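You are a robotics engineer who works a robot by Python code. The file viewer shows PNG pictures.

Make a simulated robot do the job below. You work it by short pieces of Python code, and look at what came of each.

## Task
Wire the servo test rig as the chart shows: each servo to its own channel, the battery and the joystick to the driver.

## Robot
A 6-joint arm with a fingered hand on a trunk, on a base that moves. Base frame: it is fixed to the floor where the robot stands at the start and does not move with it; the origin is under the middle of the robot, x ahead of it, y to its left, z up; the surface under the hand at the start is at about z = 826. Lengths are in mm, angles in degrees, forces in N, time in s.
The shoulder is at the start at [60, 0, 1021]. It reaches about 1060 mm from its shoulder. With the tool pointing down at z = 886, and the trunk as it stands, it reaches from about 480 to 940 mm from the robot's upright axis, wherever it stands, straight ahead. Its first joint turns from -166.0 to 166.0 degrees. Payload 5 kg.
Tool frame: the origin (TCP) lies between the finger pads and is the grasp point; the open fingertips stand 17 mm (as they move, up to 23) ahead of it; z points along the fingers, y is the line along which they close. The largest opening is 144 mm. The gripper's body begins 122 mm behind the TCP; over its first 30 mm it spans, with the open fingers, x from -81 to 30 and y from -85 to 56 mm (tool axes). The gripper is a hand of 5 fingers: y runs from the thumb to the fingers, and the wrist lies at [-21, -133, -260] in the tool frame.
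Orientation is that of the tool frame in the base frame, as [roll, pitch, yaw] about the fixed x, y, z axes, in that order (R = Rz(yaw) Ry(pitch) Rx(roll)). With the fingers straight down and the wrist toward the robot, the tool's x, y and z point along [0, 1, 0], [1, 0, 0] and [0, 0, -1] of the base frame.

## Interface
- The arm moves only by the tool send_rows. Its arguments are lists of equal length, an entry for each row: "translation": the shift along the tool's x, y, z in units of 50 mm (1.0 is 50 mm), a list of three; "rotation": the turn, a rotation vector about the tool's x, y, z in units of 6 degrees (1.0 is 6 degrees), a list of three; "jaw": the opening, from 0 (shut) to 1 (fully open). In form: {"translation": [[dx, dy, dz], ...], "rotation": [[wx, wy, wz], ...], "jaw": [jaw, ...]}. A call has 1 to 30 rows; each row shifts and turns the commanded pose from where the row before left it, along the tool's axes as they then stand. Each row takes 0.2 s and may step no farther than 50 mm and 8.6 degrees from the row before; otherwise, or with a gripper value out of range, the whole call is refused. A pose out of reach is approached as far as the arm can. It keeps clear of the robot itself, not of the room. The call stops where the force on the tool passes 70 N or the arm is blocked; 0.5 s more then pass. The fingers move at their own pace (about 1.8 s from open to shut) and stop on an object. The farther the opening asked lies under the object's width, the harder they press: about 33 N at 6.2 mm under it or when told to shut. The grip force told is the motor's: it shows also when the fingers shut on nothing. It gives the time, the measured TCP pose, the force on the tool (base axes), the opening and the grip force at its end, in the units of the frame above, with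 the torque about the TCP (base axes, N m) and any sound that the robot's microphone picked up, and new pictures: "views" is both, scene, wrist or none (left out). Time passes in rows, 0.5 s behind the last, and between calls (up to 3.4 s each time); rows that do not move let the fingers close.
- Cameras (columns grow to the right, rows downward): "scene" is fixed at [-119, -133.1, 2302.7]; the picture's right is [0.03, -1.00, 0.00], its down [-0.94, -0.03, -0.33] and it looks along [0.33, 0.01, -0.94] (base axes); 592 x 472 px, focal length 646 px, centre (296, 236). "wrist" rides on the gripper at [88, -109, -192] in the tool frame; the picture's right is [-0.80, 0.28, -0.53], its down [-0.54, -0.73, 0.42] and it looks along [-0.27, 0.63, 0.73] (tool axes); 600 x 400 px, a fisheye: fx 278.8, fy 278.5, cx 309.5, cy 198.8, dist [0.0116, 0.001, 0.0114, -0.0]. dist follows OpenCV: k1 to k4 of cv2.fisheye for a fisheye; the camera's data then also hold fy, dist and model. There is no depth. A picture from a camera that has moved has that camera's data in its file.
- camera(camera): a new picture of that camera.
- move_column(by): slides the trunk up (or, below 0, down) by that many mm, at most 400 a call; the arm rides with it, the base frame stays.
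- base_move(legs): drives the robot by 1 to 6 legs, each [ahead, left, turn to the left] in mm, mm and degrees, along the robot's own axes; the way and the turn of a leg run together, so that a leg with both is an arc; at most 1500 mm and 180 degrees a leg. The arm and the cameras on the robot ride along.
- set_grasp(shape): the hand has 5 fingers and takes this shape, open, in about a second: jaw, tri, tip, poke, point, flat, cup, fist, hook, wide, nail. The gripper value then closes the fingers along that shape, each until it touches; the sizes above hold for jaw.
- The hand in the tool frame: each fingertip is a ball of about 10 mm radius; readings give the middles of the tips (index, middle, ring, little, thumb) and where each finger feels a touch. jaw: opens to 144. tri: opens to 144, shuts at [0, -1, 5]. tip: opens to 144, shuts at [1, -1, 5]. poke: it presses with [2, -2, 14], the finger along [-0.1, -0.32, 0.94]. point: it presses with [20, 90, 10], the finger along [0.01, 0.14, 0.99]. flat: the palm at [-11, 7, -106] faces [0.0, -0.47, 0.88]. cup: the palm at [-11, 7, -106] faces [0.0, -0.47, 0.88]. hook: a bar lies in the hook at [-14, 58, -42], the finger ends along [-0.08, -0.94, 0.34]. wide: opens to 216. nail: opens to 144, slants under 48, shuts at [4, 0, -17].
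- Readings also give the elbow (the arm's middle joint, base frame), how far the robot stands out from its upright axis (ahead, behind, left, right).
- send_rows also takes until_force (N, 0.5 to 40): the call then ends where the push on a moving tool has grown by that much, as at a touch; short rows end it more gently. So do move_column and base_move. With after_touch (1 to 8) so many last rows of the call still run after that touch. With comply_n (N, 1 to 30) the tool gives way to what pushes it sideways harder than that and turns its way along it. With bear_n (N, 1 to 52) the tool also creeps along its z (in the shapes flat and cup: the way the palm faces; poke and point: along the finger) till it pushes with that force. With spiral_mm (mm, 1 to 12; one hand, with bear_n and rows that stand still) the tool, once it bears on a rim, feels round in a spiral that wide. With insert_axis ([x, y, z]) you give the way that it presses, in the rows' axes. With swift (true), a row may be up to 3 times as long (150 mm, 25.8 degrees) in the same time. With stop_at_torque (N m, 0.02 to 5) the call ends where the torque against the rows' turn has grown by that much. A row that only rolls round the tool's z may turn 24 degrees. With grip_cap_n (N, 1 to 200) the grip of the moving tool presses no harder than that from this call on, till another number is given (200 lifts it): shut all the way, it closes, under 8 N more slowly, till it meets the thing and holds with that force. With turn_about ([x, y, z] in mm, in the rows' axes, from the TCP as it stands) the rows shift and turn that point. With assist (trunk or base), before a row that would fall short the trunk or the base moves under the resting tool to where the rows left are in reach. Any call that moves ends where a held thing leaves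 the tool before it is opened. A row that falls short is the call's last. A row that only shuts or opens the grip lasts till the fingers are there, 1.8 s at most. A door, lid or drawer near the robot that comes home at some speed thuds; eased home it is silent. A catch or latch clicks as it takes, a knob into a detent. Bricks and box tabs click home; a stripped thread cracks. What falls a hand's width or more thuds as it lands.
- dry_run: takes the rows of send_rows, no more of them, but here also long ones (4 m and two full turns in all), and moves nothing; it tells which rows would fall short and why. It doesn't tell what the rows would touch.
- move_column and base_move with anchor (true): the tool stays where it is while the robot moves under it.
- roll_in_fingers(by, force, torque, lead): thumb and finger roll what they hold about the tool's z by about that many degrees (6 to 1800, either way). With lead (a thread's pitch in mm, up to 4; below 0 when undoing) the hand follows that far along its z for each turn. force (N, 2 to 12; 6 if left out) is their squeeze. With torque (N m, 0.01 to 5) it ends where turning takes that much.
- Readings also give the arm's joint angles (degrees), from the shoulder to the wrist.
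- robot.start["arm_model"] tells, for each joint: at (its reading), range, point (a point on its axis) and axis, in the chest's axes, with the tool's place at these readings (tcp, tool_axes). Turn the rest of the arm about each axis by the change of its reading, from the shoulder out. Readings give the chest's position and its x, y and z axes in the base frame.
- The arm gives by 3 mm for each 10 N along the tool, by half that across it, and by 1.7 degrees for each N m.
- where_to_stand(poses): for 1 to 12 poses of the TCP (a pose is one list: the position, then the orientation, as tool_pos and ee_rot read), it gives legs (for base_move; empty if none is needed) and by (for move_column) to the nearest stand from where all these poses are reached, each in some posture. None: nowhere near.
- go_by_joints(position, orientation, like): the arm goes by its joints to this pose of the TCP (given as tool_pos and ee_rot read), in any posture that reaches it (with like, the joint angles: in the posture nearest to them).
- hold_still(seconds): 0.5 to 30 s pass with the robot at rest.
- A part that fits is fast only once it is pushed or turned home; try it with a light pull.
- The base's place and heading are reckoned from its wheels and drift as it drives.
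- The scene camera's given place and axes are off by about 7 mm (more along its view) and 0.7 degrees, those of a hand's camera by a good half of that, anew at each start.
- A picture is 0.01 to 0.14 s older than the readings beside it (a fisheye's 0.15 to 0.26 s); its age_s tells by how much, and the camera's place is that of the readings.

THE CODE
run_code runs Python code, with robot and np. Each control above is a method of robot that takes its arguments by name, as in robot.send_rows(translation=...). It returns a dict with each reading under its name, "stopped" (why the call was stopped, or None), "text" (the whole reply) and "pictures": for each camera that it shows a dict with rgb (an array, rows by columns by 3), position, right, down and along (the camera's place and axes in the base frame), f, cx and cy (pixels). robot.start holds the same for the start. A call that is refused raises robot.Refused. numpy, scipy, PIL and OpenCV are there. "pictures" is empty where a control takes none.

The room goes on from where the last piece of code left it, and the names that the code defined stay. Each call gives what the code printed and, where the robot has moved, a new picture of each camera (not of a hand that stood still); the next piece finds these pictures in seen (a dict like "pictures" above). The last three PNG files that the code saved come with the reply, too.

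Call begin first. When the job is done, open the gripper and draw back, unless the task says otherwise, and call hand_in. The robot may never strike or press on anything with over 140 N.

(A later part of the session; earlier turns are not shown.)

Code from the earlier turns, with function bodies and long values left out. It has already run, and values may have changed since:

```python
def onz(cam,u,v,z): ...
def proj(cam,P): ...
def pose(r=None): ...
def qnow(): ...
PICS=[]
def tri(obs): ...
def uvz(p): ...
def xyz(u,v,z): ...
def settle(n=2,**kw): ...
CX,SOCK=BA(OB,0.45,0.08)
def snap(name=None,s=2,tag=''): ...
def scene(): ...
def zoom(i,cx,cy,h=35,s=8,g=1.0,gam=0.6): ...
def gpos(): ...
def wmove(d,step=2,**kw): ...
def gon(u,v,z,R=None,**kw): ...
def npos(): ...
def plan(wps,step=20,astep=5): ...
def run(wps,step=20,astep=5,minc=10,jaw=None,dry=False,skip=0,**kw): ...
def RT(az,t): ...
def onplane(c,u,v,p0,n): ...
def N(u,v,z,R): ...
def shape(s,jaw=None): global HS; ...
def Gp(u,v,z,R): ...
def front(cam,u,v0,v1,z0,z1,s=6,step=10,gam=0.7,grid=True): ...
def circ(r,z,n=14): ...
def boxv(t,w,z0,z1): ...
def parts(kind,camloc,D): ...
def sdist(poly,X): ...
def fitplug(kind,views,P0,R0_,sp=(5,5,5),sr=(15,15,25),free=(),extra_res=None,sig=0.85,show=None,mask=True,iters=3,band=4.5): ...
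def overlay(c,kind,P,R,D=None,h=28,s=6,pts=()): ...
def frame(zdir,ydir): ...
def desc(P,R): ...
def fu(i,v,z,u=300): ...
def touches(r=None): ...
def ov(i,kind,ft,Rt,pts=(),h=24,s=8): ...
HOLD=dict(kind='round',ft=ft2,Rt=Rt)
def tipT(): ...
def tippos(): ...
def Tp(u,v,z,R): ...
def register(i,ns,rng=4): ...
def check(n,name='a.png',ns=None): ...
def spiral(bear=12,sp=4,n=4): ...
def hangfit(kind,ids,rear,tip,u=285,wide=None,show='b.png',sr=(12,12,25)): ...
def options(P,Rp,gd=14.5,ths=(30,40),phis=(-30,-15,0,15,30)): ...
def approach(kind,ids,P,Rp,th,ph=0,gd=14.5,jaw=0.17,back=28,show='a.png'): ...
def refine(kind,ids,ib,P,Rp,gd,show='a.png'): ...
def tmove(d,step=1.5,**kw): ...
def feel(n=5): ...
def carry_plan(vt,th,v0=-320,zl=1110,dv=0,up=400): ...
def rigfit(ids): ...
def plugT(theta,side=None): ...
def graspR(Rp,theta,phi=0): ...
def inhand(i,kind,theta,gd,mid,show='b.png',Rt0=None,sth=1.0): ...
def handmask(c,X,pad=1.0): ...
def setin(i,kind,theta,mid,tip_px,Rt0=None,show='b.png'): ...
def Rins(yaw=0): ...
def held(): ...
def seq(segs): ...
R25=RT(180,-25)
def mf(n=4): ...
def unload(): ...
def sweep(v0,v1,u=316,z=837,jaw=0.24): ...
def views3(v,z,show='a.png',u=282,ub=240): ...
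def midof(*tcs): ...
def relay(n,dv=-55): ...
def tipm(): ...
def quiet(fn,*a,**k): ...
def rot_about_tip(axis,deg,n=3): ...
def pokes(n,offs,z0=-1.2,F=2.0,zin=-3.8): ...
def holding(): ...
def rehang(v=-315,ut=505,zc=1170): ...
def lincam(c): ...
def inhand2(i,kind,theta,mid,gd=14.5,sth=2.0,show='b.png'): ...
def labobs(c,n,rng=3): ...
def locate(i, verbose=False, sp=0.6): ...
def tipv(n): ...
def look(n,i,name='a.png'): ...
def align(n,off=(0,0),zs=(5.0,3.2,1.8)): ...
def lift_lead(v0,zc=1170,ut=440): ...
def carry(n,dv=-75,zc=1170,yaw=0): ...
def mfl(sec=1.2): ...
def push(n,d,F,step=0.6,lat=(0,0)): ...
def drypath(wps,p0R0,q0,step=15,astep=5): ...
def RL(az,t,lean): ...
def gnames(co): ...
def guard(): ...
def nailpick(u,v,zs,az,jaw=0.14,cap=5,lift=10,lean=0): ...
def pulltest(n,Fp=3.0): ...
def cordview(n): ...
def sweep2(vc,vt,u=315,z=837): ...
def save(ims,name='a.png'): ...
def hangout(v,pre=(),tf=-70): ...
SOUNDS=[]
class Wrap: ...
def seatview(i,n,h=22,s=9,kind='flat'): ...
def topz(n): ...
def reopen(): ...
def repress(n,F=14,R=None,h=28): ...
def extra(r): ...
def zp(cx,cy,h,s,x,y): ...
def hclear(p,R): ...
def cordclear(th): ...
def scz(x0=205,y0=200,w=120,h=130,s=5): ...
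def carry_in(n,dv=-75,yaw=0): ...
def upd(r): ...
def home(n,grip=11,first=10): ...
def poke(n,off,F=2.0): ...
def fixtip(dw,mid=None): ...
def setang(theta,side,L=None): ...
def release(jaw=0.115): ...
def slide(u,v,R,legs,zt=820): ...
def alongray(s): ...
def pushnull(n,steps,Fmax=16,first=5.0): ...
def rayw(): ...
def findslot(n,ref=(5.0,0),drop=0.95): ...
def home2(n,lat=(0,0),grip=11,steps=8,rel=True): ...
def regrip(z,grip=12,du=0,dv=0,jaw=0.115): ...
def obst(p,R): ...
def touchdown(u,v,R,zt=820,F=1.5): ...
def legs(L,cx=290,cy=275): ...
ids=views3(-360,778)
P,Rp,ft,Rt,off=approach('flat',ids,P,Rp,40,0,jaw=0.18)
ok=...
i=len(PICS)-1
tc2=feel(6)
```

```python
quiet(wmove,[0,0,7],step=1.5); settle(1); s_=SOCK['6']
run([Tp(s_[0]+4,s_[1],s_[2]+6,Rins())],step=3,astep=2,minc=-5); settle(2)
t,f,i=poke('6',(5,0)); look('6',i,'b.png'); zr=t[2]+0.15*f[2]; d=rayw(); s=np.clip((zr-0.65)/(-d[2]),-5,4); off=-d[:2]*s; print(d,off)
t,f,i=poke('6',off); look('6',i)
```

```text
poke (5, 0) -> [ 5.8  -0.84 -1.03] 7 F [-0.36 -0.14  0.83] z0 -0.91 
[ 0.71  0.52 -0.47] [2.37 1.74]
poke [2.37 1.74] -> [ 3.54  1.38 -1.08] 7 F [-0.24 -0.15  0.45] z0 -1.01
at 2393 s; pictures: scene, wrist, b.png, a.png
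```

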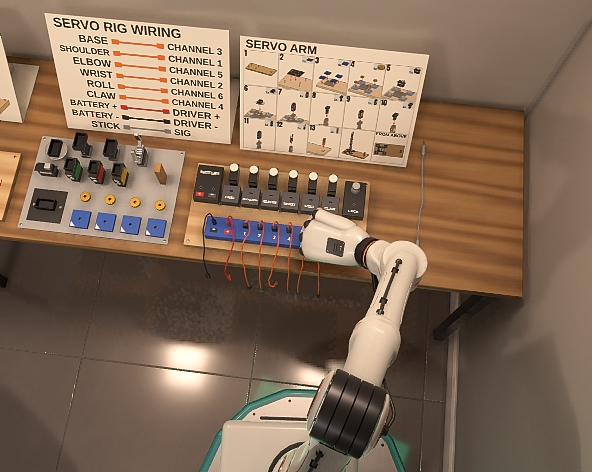

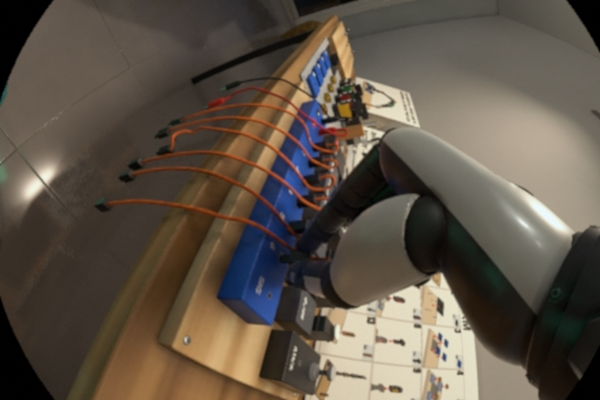

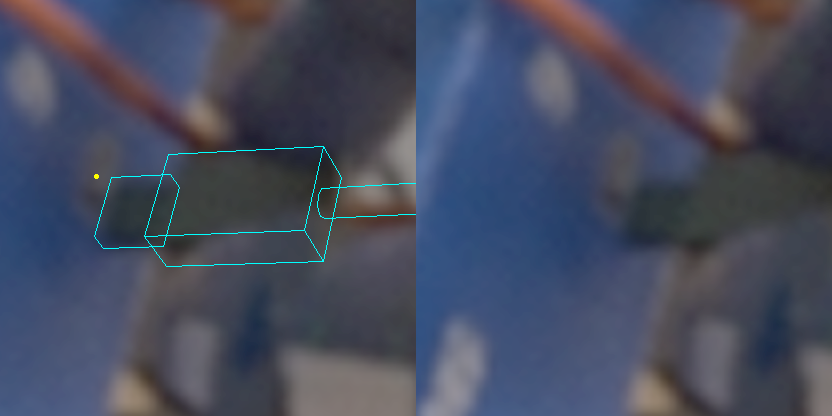

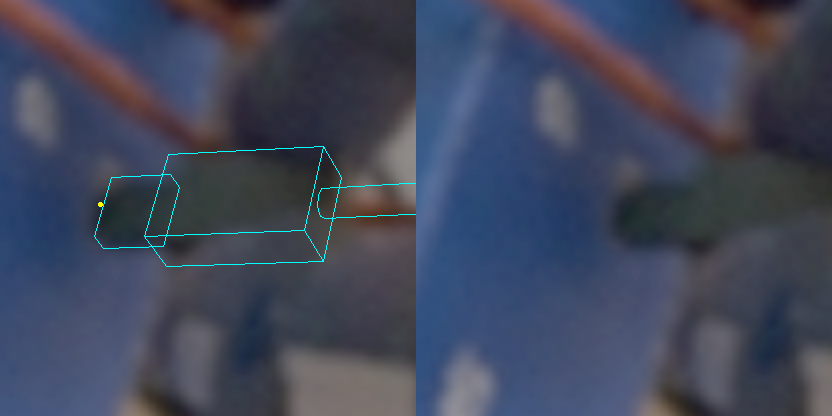

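```python
def plane_uv(i,x,y,z,h=26,s=8):
    c=PICS[i]; p,R=c['pose']; ctr=np.round(proj(c,p+R@tipT())).astype(int); px=zp(ctr[0],ctr[1],h,s,x,y); return uvz(onz(c,px[0],px[1],z))
ia=[k for k in range(len(PICS)-8,len(PICS))]; 
for k in ia:
    p,R=PICS[k]['pose']; print(k,uvz(p+R@tipT())-SOCK['6'])
```

```text
545 [ 4.13 -0.19  1.84]
546 [ 5.05 -1.48 -1.82]
547 [ 5.05 -1.48 -1.82]
548 [ 5.05 -1.48 -1.82]
549 [ 5.25 -0.73  2.3 ]
550 [0.91 2.04 2.56]
551 [ 2.45  0.67 -0.97]
552 [ 2.45  0.67 -0.97]
at 2393 s; pictures: none, as the robot has not moved
```

```python
z=SOCK['6'][2]
a=plane_uv(548,111,215,z); b=plane_uv(548,100,176,z); print('tongue-slot',a-b+[1.25,0,0])
a=plane_uv(552,110,214,z); b=plane_uv(552,100,206,z); print('tongue-slot',a-b+[1.25,0,0])
t,f,i=poke('6',(0.5,0.5)); look('6',i)
```

```text
tongue-slot [ 5.19 -2.13  0.  ]
tongue-slot [3.35 0.48 0.  ]
poke (0.5, 0.5) -> [ 1.62  0.11 -1.99] 7 F [-0.09  0.1   0.77] z0 -1.87
at 2401 s; pictures: scene, wrist, a.png
```

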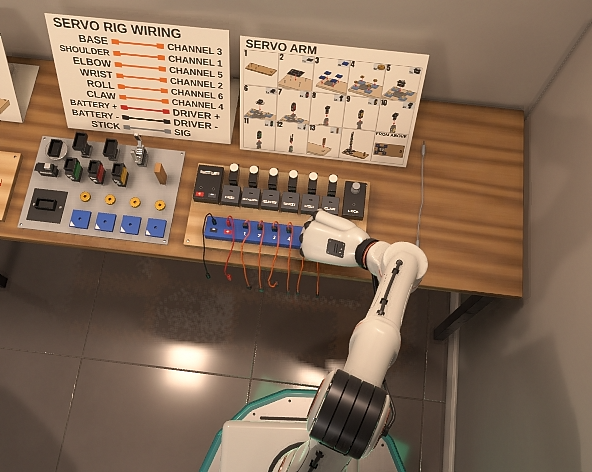

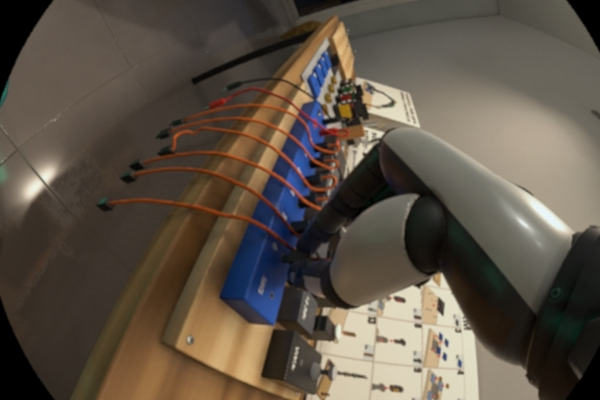

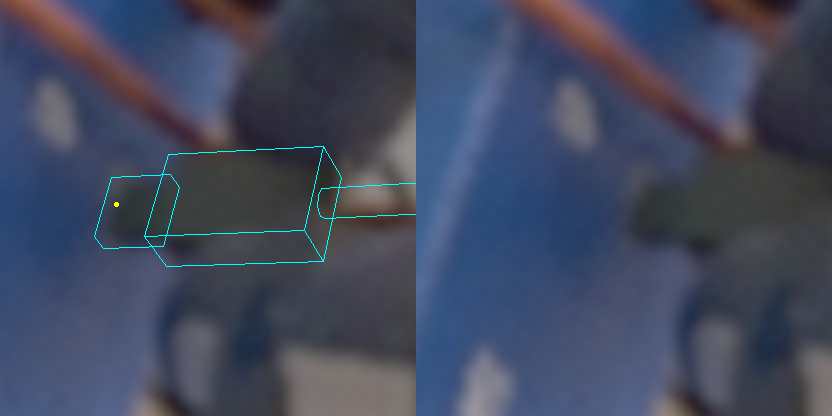

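```python
quiet(wmove,[-0.9,0.6,-1.2],step=0.5); f=mfl(0.5); t,i,k=tipv('6'); print(t,f,t[2]+0.15*f[2]); look('6',i)
```

```text
[ 0.21  0.05 -2.49] [0.1  0.5  2.72] -2.086507608960589
at 2402 s; pictures: scene, wrist, a.png
```

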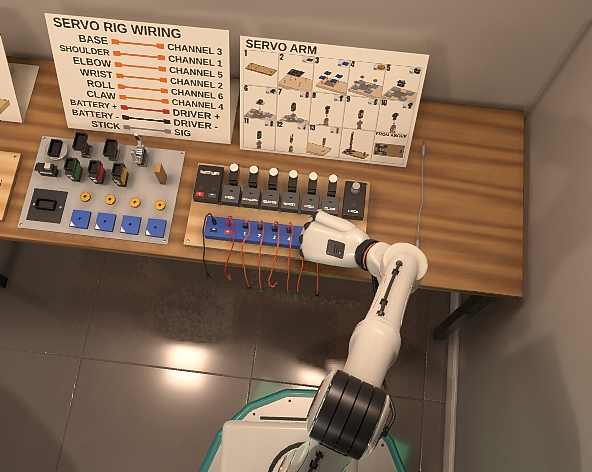

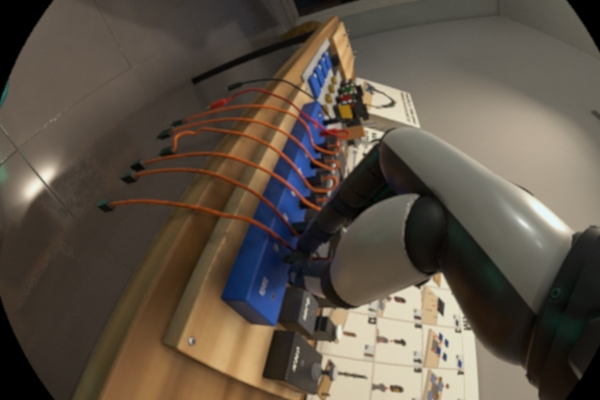

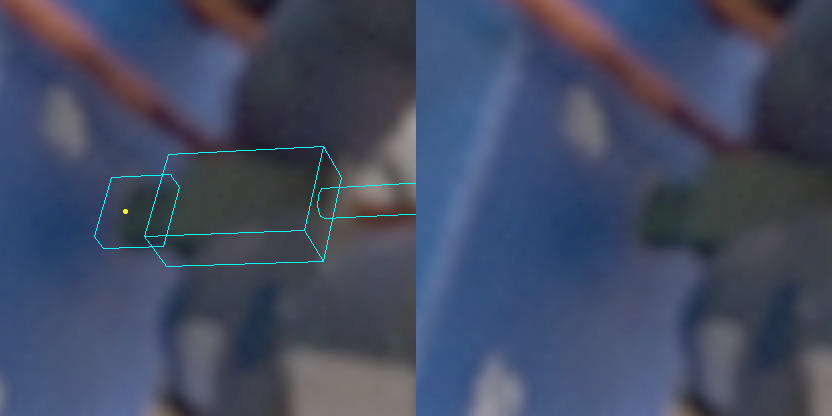

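```python
def home3(n,grip=11,first=9,zre=881.0):
    k0=len(SOUNDS); snapped=lambda:any('snap' in s[1] for s in SOUNDS[k0:])
    settle(1,jaw=0,grip_cap_n=grip); t,f,i=push(n,first,11,step=1); look(n,i)
    if not snapped() and gpos()[2]>SOCK[n][2]+14.2 and f[2]>5: t,f,i=push(n,2.5,4,step=1); look(n,i)
    print(gpos(),SOUNDS[k0:]); return snapped()
ok=home3('6')
```

```text
push 9 11 -> [-0.23  0.07 -3.57] 5 F [0.27 0.17 4.07] stop [1.1, 6.5, 5.6] [0.3, -5.0, 4.8]
[ 388.37 -130.3   884.11] []
at 2407 s; pictures: scene, wrist, a.png
```

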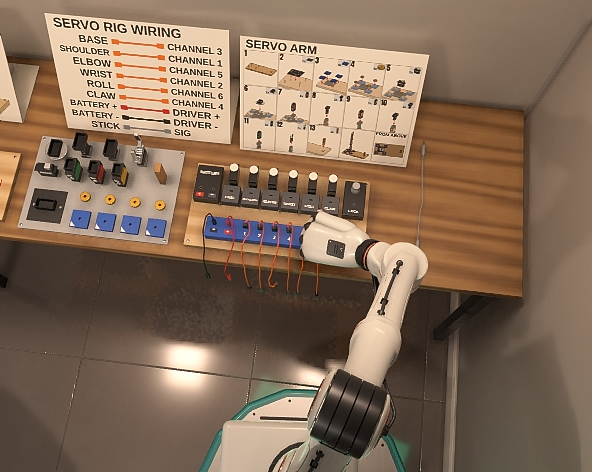

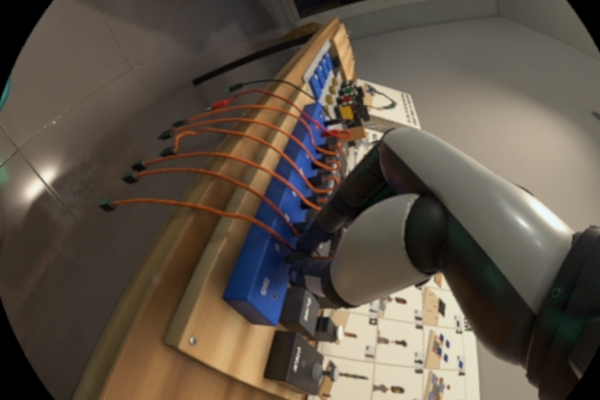

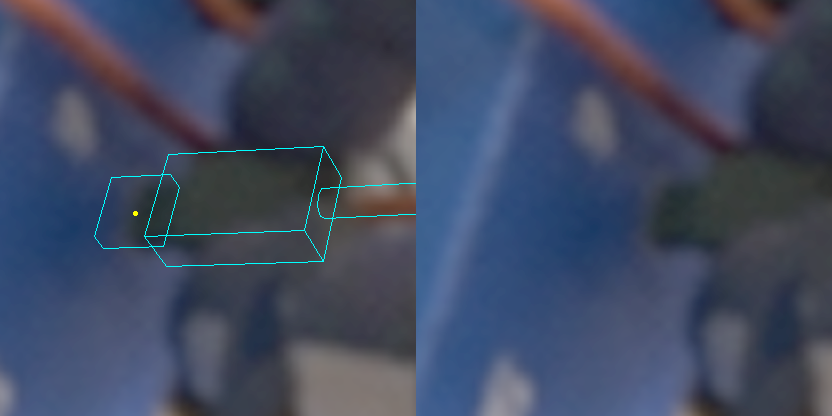

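```python
k0=len(SOUNDS)
def st(tag): 
    f=mfl(0.5); tt=touches() or [None]*5; print(tag,gpos(),f,tt[0],tt[4],SOUNDS[k0:]); return f
quiet(wmove,[0,0,-3.2],step=1); st('press')
for d in ((2,0,-0.5),(-4,0,-0.5)):
    quiet(wmove,d,step=0.7); f=st(d)
    if gpos()[2]<881: break
i=snap(); look('6',i)
```

```text
press [ 387.81 -130.54  882.02] [0.48 0.83 9.33] [0.6, 6.4, 5.8] [-1.0, -5.4, 5.3] []
(2, 0, -0.5) [ 388.25 -129.91  881.92] [-0.36  0.78  9.91] [0.7, 7.0, 5.9] [-1.1, -5.0, 5.1] []
(-4, 0, -0.5) [ 385.77 -132.45  882.22] [1.82 1.17 9.64] [1.0, 7.4, 6.0] [-2.1, -5.3, 5.4] []
at 2412 s; pictures: scene, wrist, a.png
```

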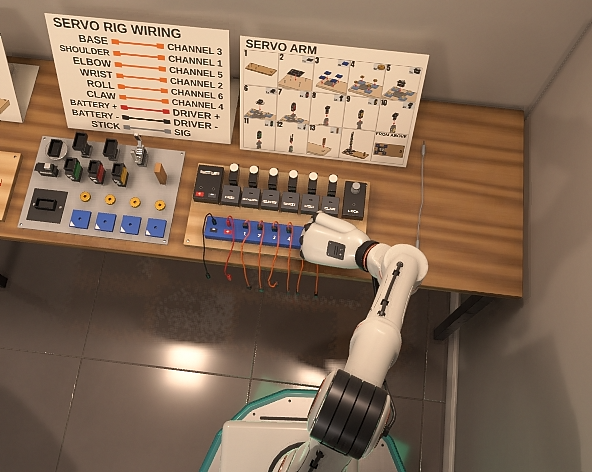

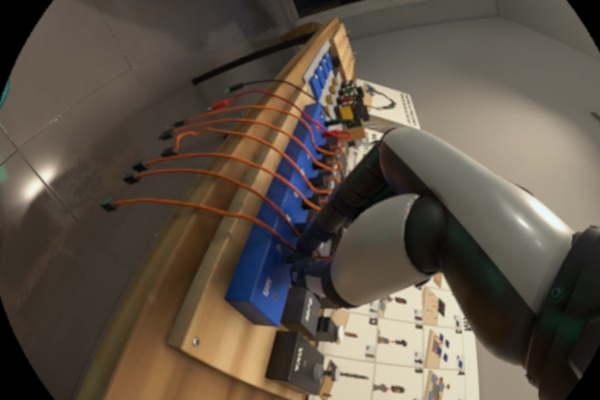

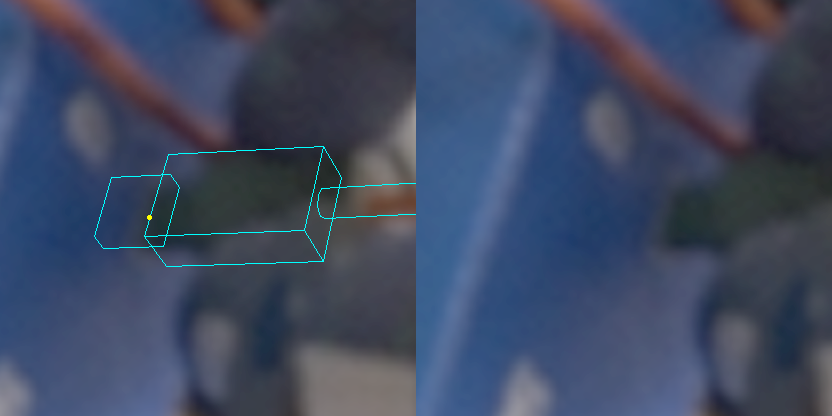

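```python
settle(1,jaw=0,grip_cap_n=17); quiet(wmove,[1.5,1.3,0],step=0.8); f=st('centred')
r=quiet(wmove,[0,0,-7],step=1.2,until_force=max(3,17-f[2])); print(r['stopped']); st('pushed'); i=snap(); look('6',i)
```

```text
centred [ 386.14 -129.9   880.62] [ 0.56 -1.05  9.16] [-0.1, 5.9, 6.1] [-2.4, -5.3, 4.7] []
None
pushed [ 384.85 -128.83  877.83] [-1.04  1.79 16.01] [0.2, 8.5, 5.6] [-2.9, -4.0, 4.7] []
at 2417 s; pictures: scene, wrist, a.png
```

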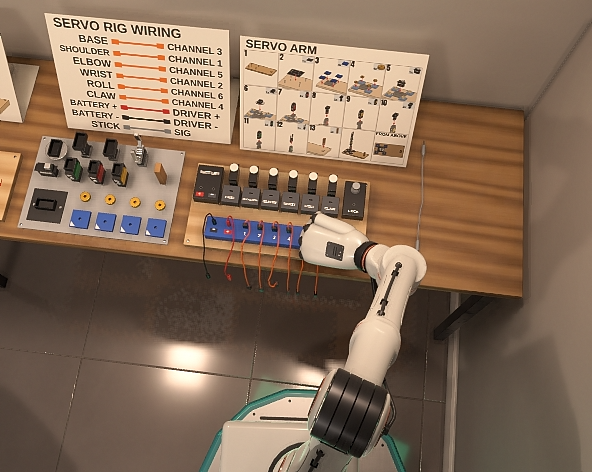

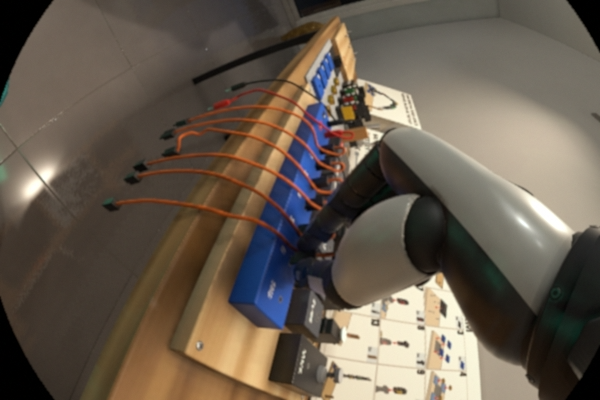

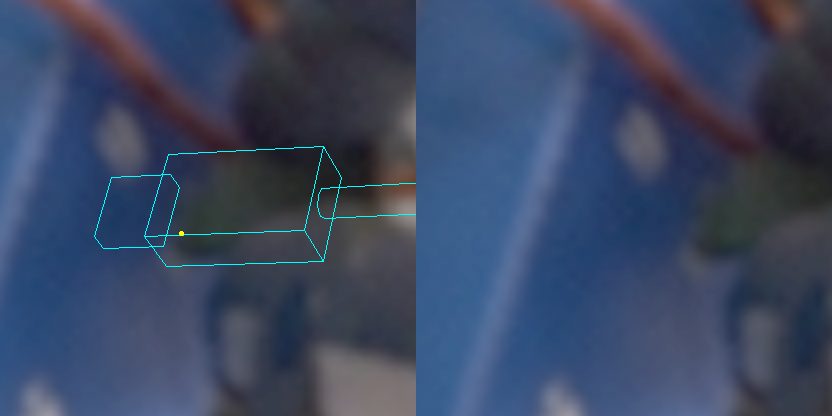

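```python
settle(1,jaw=0,grip_cap_n=8); unload(); ia=snap(); st('unloaded')
r=wmove([0,0,10],step=1,until_force=4); st('lifted'); ib=snap()
save([zoom(k,292,256,22,9) for k in (ia,ib)],'a.png')
```

```text
unloaded [ 385.88 -130.43  879.42] [ 0.02 -1.27 -1.42] [0.9, 6.9, 6.3] [-0.7, -4.5, 6.3] []
lifted [ 386.24 -128.9   890.32] [-0.06 -0.13 -0.02] [1.5, 5.4, 5.8] [-1.1, -5.9, 4.8] []
at 2425 s; pictures: scene, wrist, a.png
```

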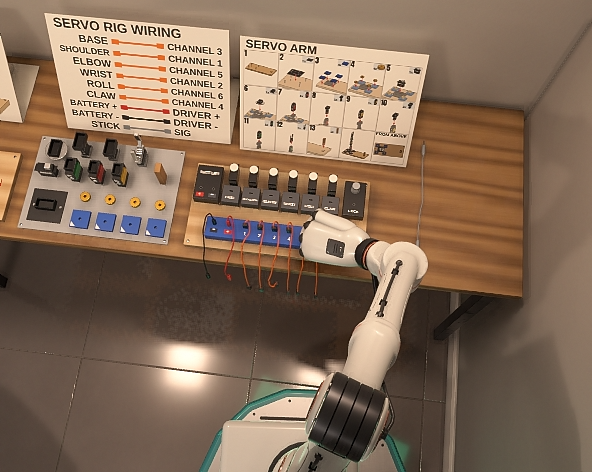

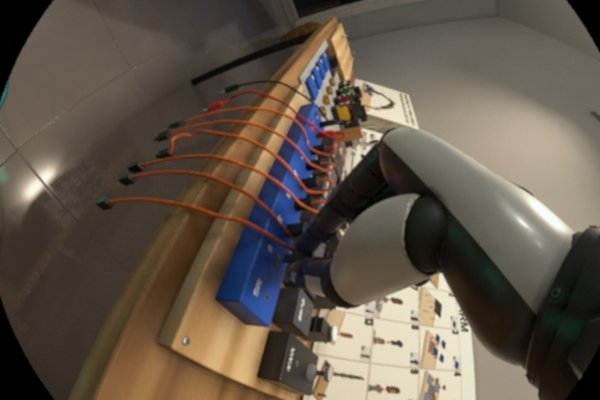

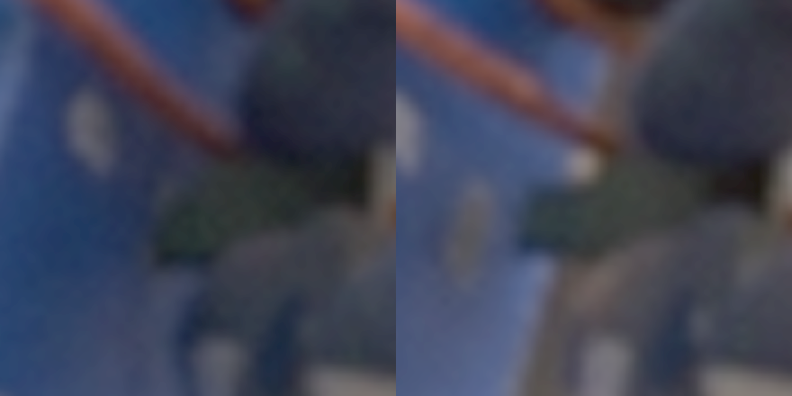

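```python
settle(1,jaw=0,grip_cap_n=7)
ok=seq([([Gp(385,-165,900,RT(180,-35)),Gp(330,-195,912,RT(180,-30)),Gp(270,-200,903,RT(180,-28))],dict(step=14,astep=4,minc=0))]); settle(3); tc2=feel(8); i=snap()
c12=tc2[1][0]-tc2[1][1]; t12=tc2[0][0]-tc2[0][1]; w=c12-t12; w/=np.linalg.norm(w); print('wide by touch',w)
inhand2(i,'flat',34,tc2[0].mean(0),gd=12.5,sth=6)
```

```text
touch [ 0.94  6.17  6.03 -1.05 -6.29  4.79] tips [  2.9  12.4   7.3  -2.8 -13.5   5.2] rel [-1.96 -6.23 -1.27  1.75  7.21 -0.41] w 0.8 g 7.4
wide by touch [0.27 0.96 0.06]
in hand: theta 39.4 side -6.0 gd 12.3 wide [0.07 0.99 0.08] tip [12.66 -2.13 20.64] err 11.8
at 2434 s; pictures: scene, wrist, b.png
```

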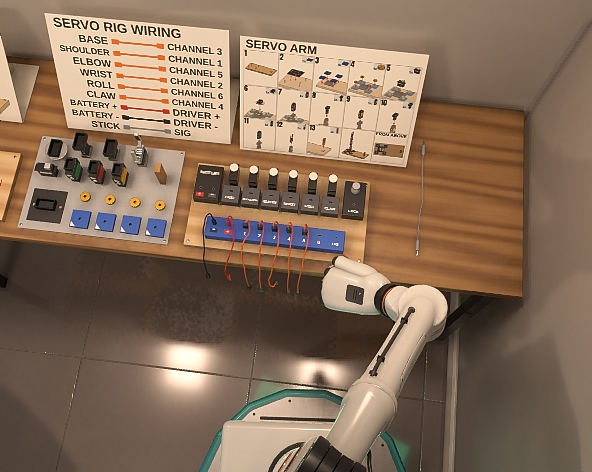

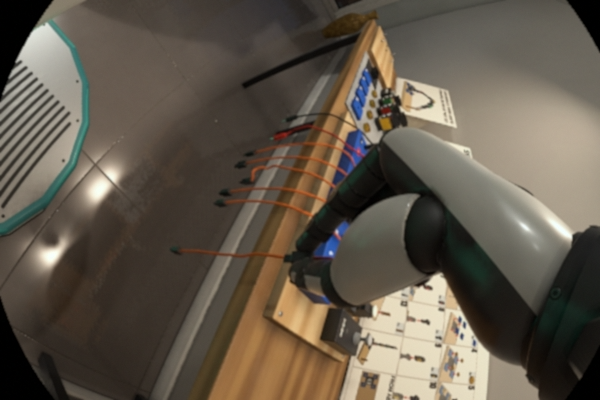

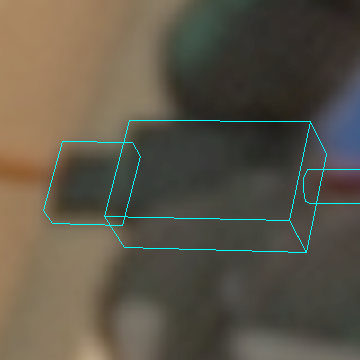

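```python
v=-312; ut=505; zc=1170
for wps,stp in [([Gp(265,-250,1000,RT(180,-24)),Gp(290,-290,zc,R25),Gp(ut,v,zc-10,RT(180,-30))],22),
               ([Gp(ut,v,1075,RT(180,-30)),Gp(ut-70,v,990,RT(180,-30)),Gp(350,v,900,RT(180,-32)),Gp(300,v,850,RT(180,-36)),Gp(278,v,815,RT(180,-36)),Gp(278,v,778,RT(180,-34))],10)]:
    r=run(wps,step=stp,astep=4,minc=3); print(touches())
    if r['stopped'] or not holding(): break
settle(2); i=snap()
```

```text
[[0.9, 5.7, 5.6], None, None, None, [-1.5, -5.4, 4.4]]
[[1.6, 6.3, 6.2], None, None, None, [-0.9, -6.6, 4.9]]
at 2452 s; pictures: scene, wrist
```

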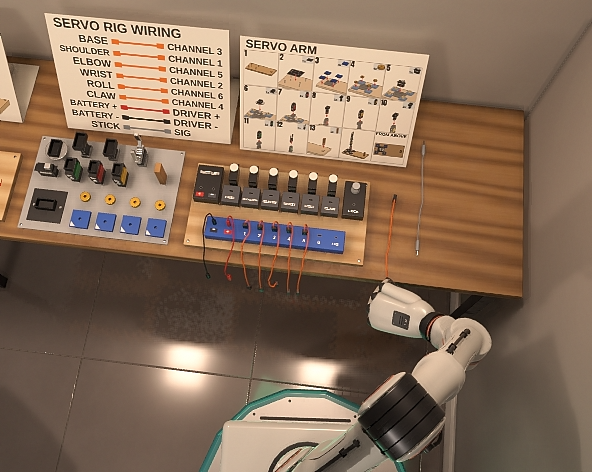

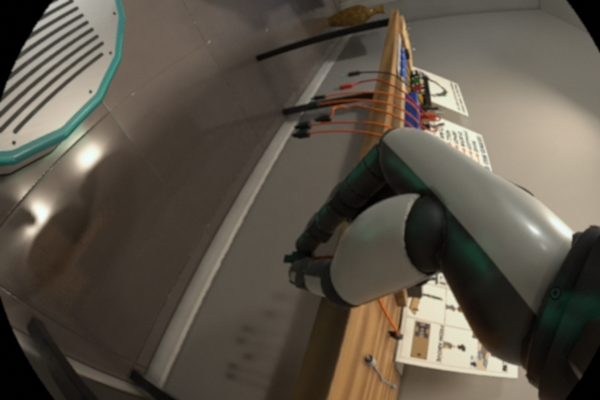

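```python
settle(4,jaw=0.18); ia=snap(); p,R=pose(); run([(p+xyz(-32,0,4),R)],step=5,minc=0); settle(2)
ids=views3(-312,778); print(ids)
```

```text
[568, 569, 570]
at 2462 s; pictures: scene, wrist, a.png
```

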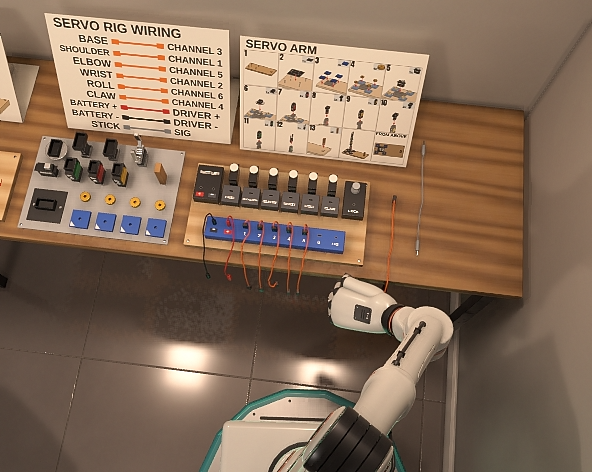

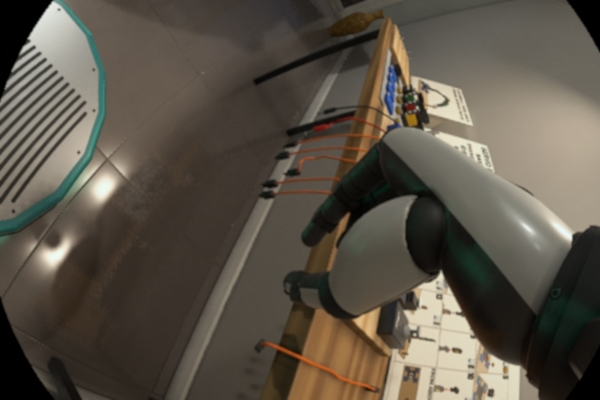

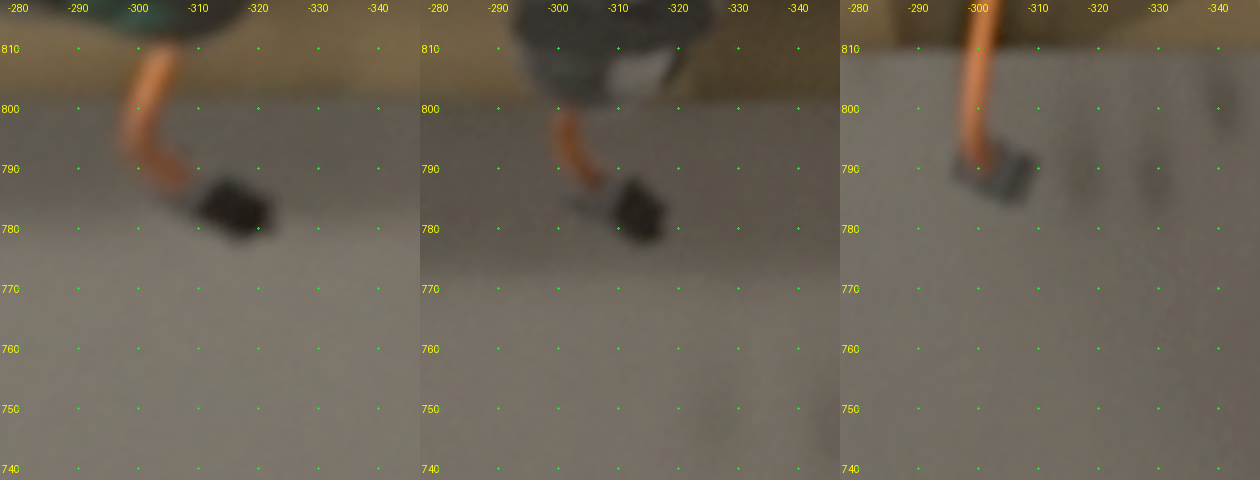

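```python
ids2=[]
for w in (Gp(250,-320,850,RT(180,-12)),Gp(245,-335,815,RT(210,-40)),Gp(240,-325,790,RT(190,-80))):
    run([w],minc=5,step=15,astep=4); settle(3); ids2.append(snap())
print(qnow().round())
X=xyz(287,-305,786); save([zoom(k,*np.round(proj(PICS[k],X)).astype(int),28,6) for k in ids+ids2],'a.png'); print([np.round(proj(PICS[k],X)) for k in ids+ids2])
```

```text
[  69.   43.    0.  128.  -80. -103.  -43.]
[array([284., 232.]), array([274., 278.]), array([259., 348.]), array([291., 273.]), array([293., 275.]), array([285., 264.])]
at 2472 s; pictures: scene, wrist
```

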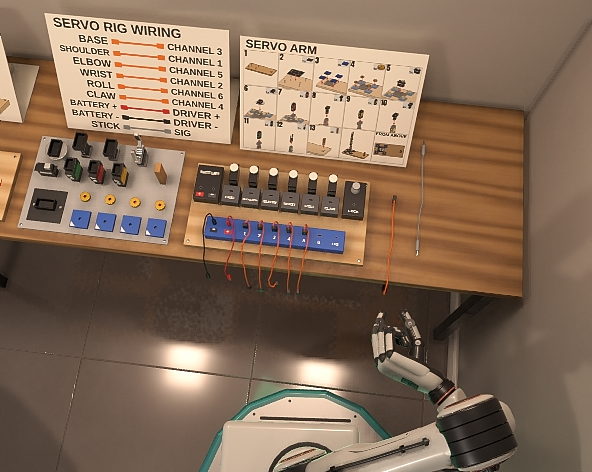

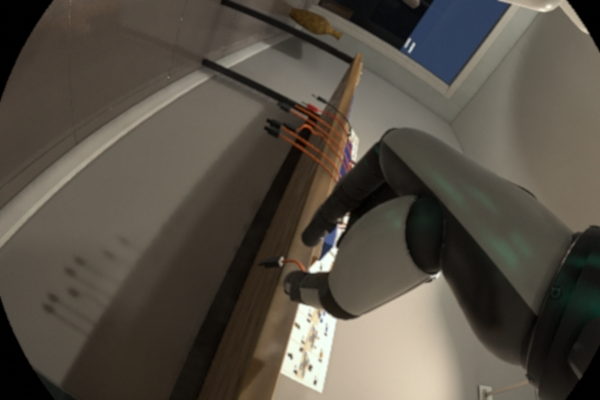

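```python
CT=[np.round(proj(PICS[k],X)).astype(int) for k in ids+ids2]
zs=[zoom(k,*c,28,7) for k,c in zip(ids+ids2,CT)]
save(np.vstack([np.hstack(zs[:3]),np.hstack(zs[3:])]),'a.png')
```

```text
at 2472 s; pictures: a.png
```

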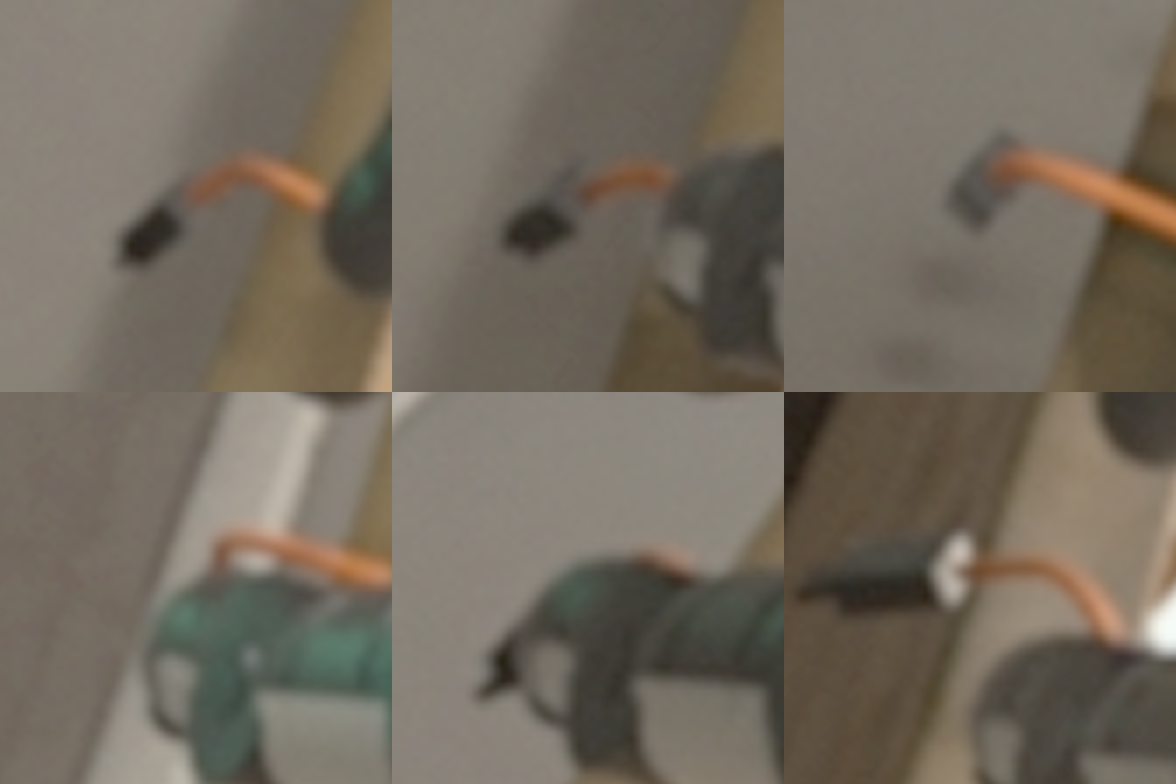

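```python
def zpt(k,c,x,y,h=28,s=7): return (PICS[k],*zp(c[0],c[1],h,s,x,y))
K=ids+ids2
A_,e1=tri([zpt(K[0],CT[0],184,203),zpt(K[1],CT[1],575-392,194),zpt(K[2],CT[2],990-784,178),zpt(K[5],CT[5],950-784,570-392)])
B_,e2=tri([zpt(K[0],CT[0],120,260),zpt(K[1],CT[1],506-392,240),zpt(K[4],CT[4],478-392,690-392),zpt(K[5],CT[5],802-784,592-392)])
print(uvz(A_),e1,uvz(B_),e2,np.linalg.norm(B_-A_))
ax=(B_-A_)/np.linalg.norm(B_-A_); idf=[K[0],K[1],K[2],K[5]]
P,Rp,D,e=fitplug('flat',idf,B_-ax*7.6,frame(ax,xyz(0,1,0.25)),show='b.png',sr=(12,12,25)); print(desc(P,Rp),e)
options(P,Rp,ths=(20,30,42),phis=(0,))
```

```text
[ 292.8  -301.26  780.68] [0.3, 0.6, 0.7, 0.4] [ 310.   -305.12  763.17] [0.5, 0.5, 0.8, 0.1] 24.84363677674418
front [ 306.47 -301.51  769.41] axis [ 0.76 -0.04 -0.65] wide [0.24 0.95 0.22] 6.6261947513579
20 0 z [ 0.94 -0.08 -0.34] q [  58.   43.  138.  -50. -102.  -31.] e 0 0 (5, 0) (165, 18)
30 0 z [ 0.97 -0.13 -0.18] q [  58.   51.  136.  -43. -114.  -39.] e 0 0 (5, 0) (171, 21)
42 0 z [ 0.98 -0.18  0.02] q [  58.   61.  132.  -33. -130.  -43.] e 0 0 (5, 0) (151, 21)
at 2472 s; pictures: b.png
```

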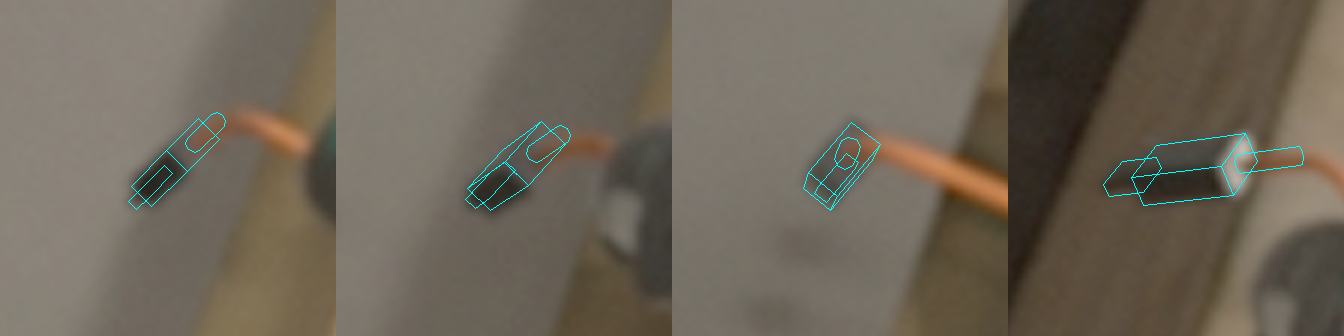

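```python
run([Gp(250,-305,770,RT(180,-88))],minc=5,step=12,astep=3)
P,Rp,ft,Rt,off=approach('flat',idf,P,Rp,42,0,jaw=0.18); print(mf(3),touches())
```

```text
front [ 308.01 -300.77  769.08] axis [ 0.76 -0.05 -0.65] wide [0.25 0.94 0.22] err 9.2
grip point off [ 0.74 -0.83  0.5 ] axis [ 0.61 -0.08  0.79] wide [0.08 1.   0.03] err 10.1
[-2.94  0.84 -0.63] [[-1.9, 23.8, 17.3], None, None, None, None]
at 2479 s; pictures: scene, wrist, a.png
```

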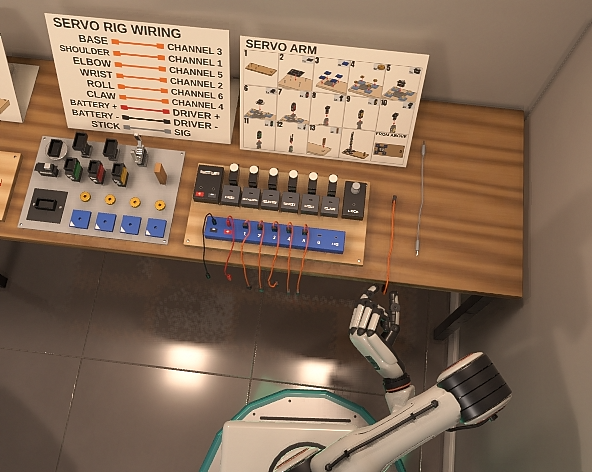

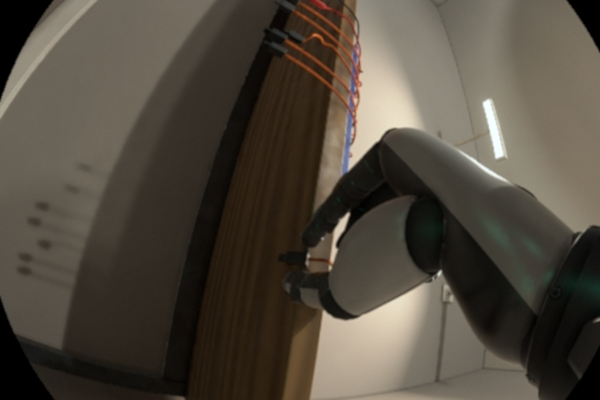

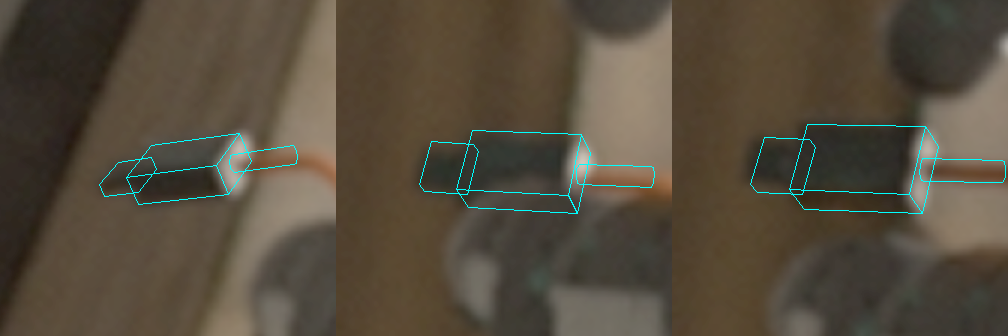

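```python
tmove([0.7,-0.5,-1.6]); settle(2); print(mf(2),touches()); settle(3,jaw=0,grip_cap_n=7); tc=feel(); print(held(),mf(2))
i=snap(); save([ov(i,'flat',ft,Rt,h=22,s=8)],'b.png')
```

```text
[-1.39 -0.35  0.05] [[-2.6, 24.8, 17.2], None, None, None, None]
touch [ 1.04  5.14  4.92  0.74 -7.04  4.64] tips [  0.7   13.2    6.4    0.   -16.9    3.76] rel [ 0.34 -8.06 -1.48  0.74  9.86  0.88] w 7.2 g 7.2
True [0.2  0.23 0.3 ]
at 2486 s; pictures: scene, wrist, b.png
```

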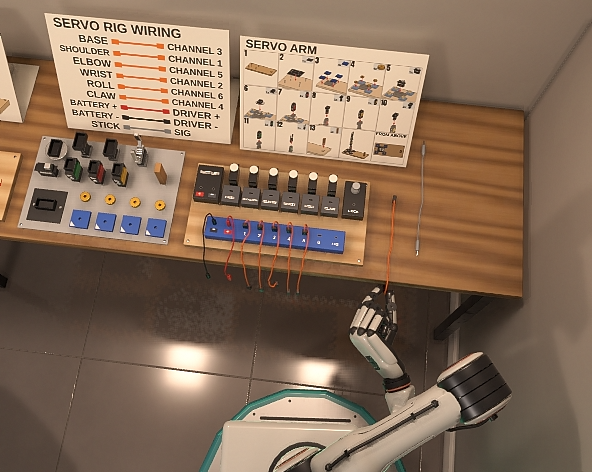

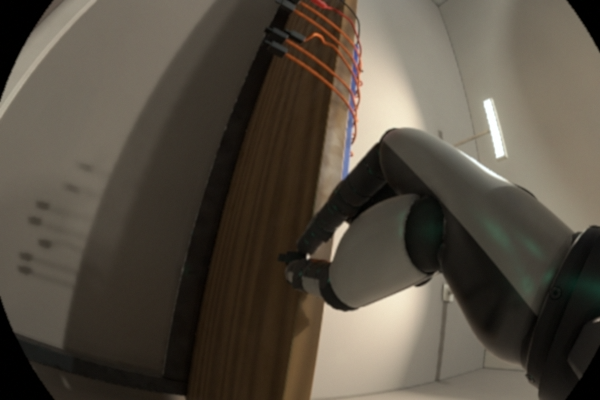

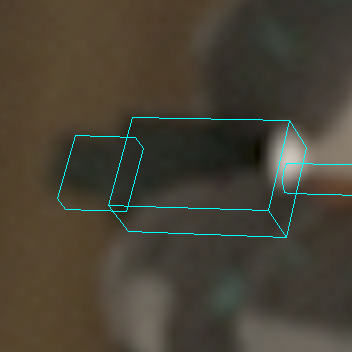

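```python
ok=seq([([Gp(272,-305,782,RT(175,-85)),Gp(265,-312,820,RT(180,-55)),Gp(275,-315,880,RT(180,-38))],dict(step=10,astep=3,minc=0))]); settle(2); tc2=feel(); i=snap()
inhand2(i,'flat',40,midof(tc2),sth=4)
ok=ok and lift_lead(-318,1170,440)
vt=SOCK['6'][1]; dv=-80
if ok: ok=seq([([Gp(390,-318,1170,R25),Gp(330,vt+dv-40,1170,RT(180,-20)),Gp(245,vt+dv-40,1140,RT(180,-15)),Gp(245,vt+dv-40,918,RT(180,-18)),Gp(275,vt+dv-60,888,RT(180,-33))],dict(step=22,astep=4))])
settle(3); tc3=feel(); i=snap(); inhand2(i,'flat',np.degrees(np.arctan2(HOLD['Rt'][0,2],HOLD['Rt'][2,2])),midof(tc3),sth=4,show='a.png')
```

```text
touch [ 0.94  5.9   5.04  1.06 -6.04  4.88] tips [  0.7  13.2   6.4  -0.3 -15.    3.7] rel [ 0.24 -7.3  -1.36  1.36  8.96  1.18] w 7.9 g 7.6
in hand: theta 41.2 side -7.5 gd 16.8 wide [0.03 0.99 0.14] tip [16.54 -3.45 23.46] err 16.1
touch [ 1.    5.14  5.16  1.12 -7.16  5.  ] tips [  0.7  13.2   6.4   1.6 -16.1   4.6] rel [ 0.3  -8.06 -1.24 -0.48  8.94  0.4 ] w 8.2 g 7.0
in hand: theta 46.6 side -12.8 gd 14.3 wide [0.11 0.97 0.2 ] tip [17.67 -5.41 18.55] err 20.8
at 2511 s; pictures: scene, wrist, b.png, a.png
```

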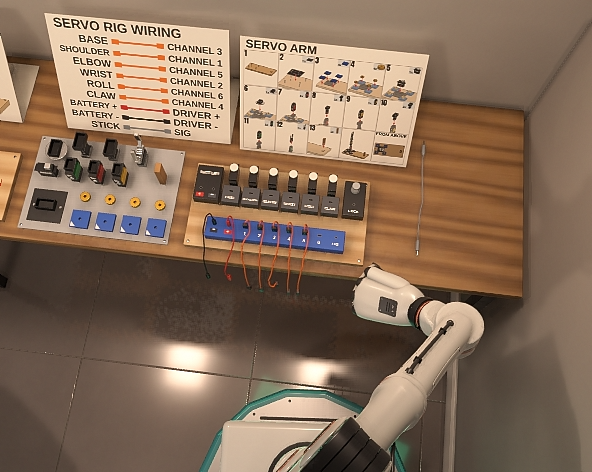

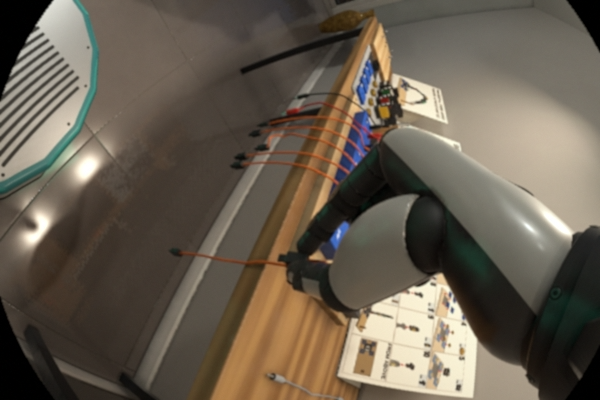

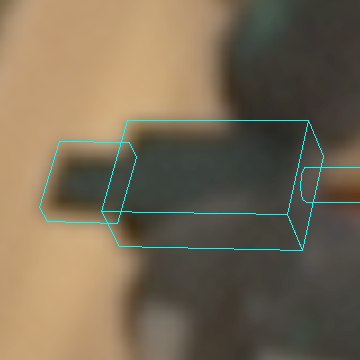

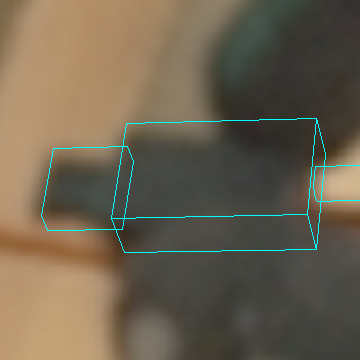

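```python
run([Gp(275,-315,882,RT(180,-37))],minc=3,step=10); settle(3); tc3=feel(8); i=snap(); inhand2(i,'flat',41,midof(tc3),gd=16.5,sth=3,show='a.png')
```

```text
touch [ 0.85  4.98  4.91  1.09 -7.04  5.12] tips [  0.7  13.2   6.4   1.6 -16.1   4.6] rel [ 0.15 -8.23 -1.49 -0.51  9.06  0.52] w 8.2 g 7.0
in hand: theta 42.3 side -6.8 gd 16.8 wide [0.05 0.99 0.11] tip [17.17 -4.1  22.99] err 19.8
at 2518 s; pictures: scene, wrist, a.png
```

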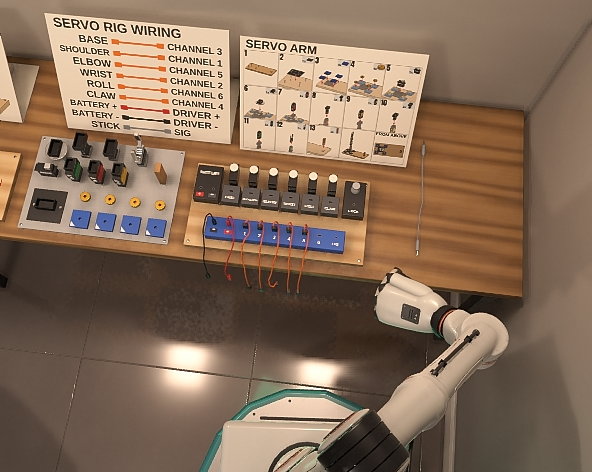

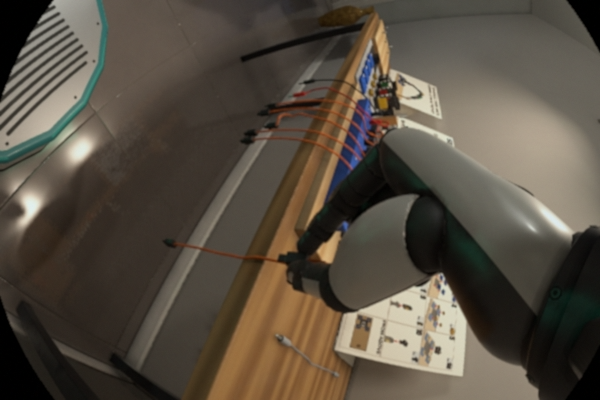

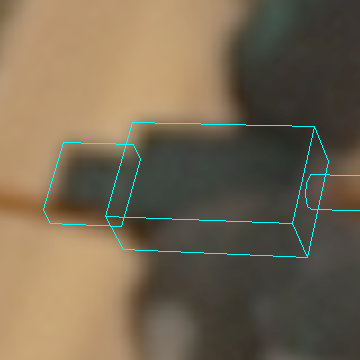

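```python
def rimslot(n,ref=(5,0),bias=0.65):
    t,i,k=tipv(n); quiet(wmove,[ref[0]-t[0],ref[1]-t[1],min(4-t[2],0)],step=1.5); settle(1)
    t,f,i=poke(n,ref); look(n,i,'b.png'); zr=t[2]+0.15*f[2]; d=rayw(); s=np.clip((zr-bias)/(-d[2]),-5,4); off=-d[:2]*s*0.8; print('ray',d,'offset',off)
    t,f,i=poke(n,off); look(n,i); print('drop %.2f'%(zr-t[2]-0.15*f[2])); return zr
if carry_in('6',dv=-85): zr=rimslot('6')
```

```text
poke (5, 0) -> [ 4.32 -0.66  0.51] 5 F [-0.14  0.02  0.47] z0 0.59 
ray [ 0.76  0.51 -0.39] offset [0.1  0.07]
poke [0.1  0.07] -> [-1.18 -0.33 -0.8 ] 7 F [-0.29  0.18  2.06] z0 -0.49 
drop 1.08
at 2537 s; pictures: scene, wrist, b.png, a.png
```

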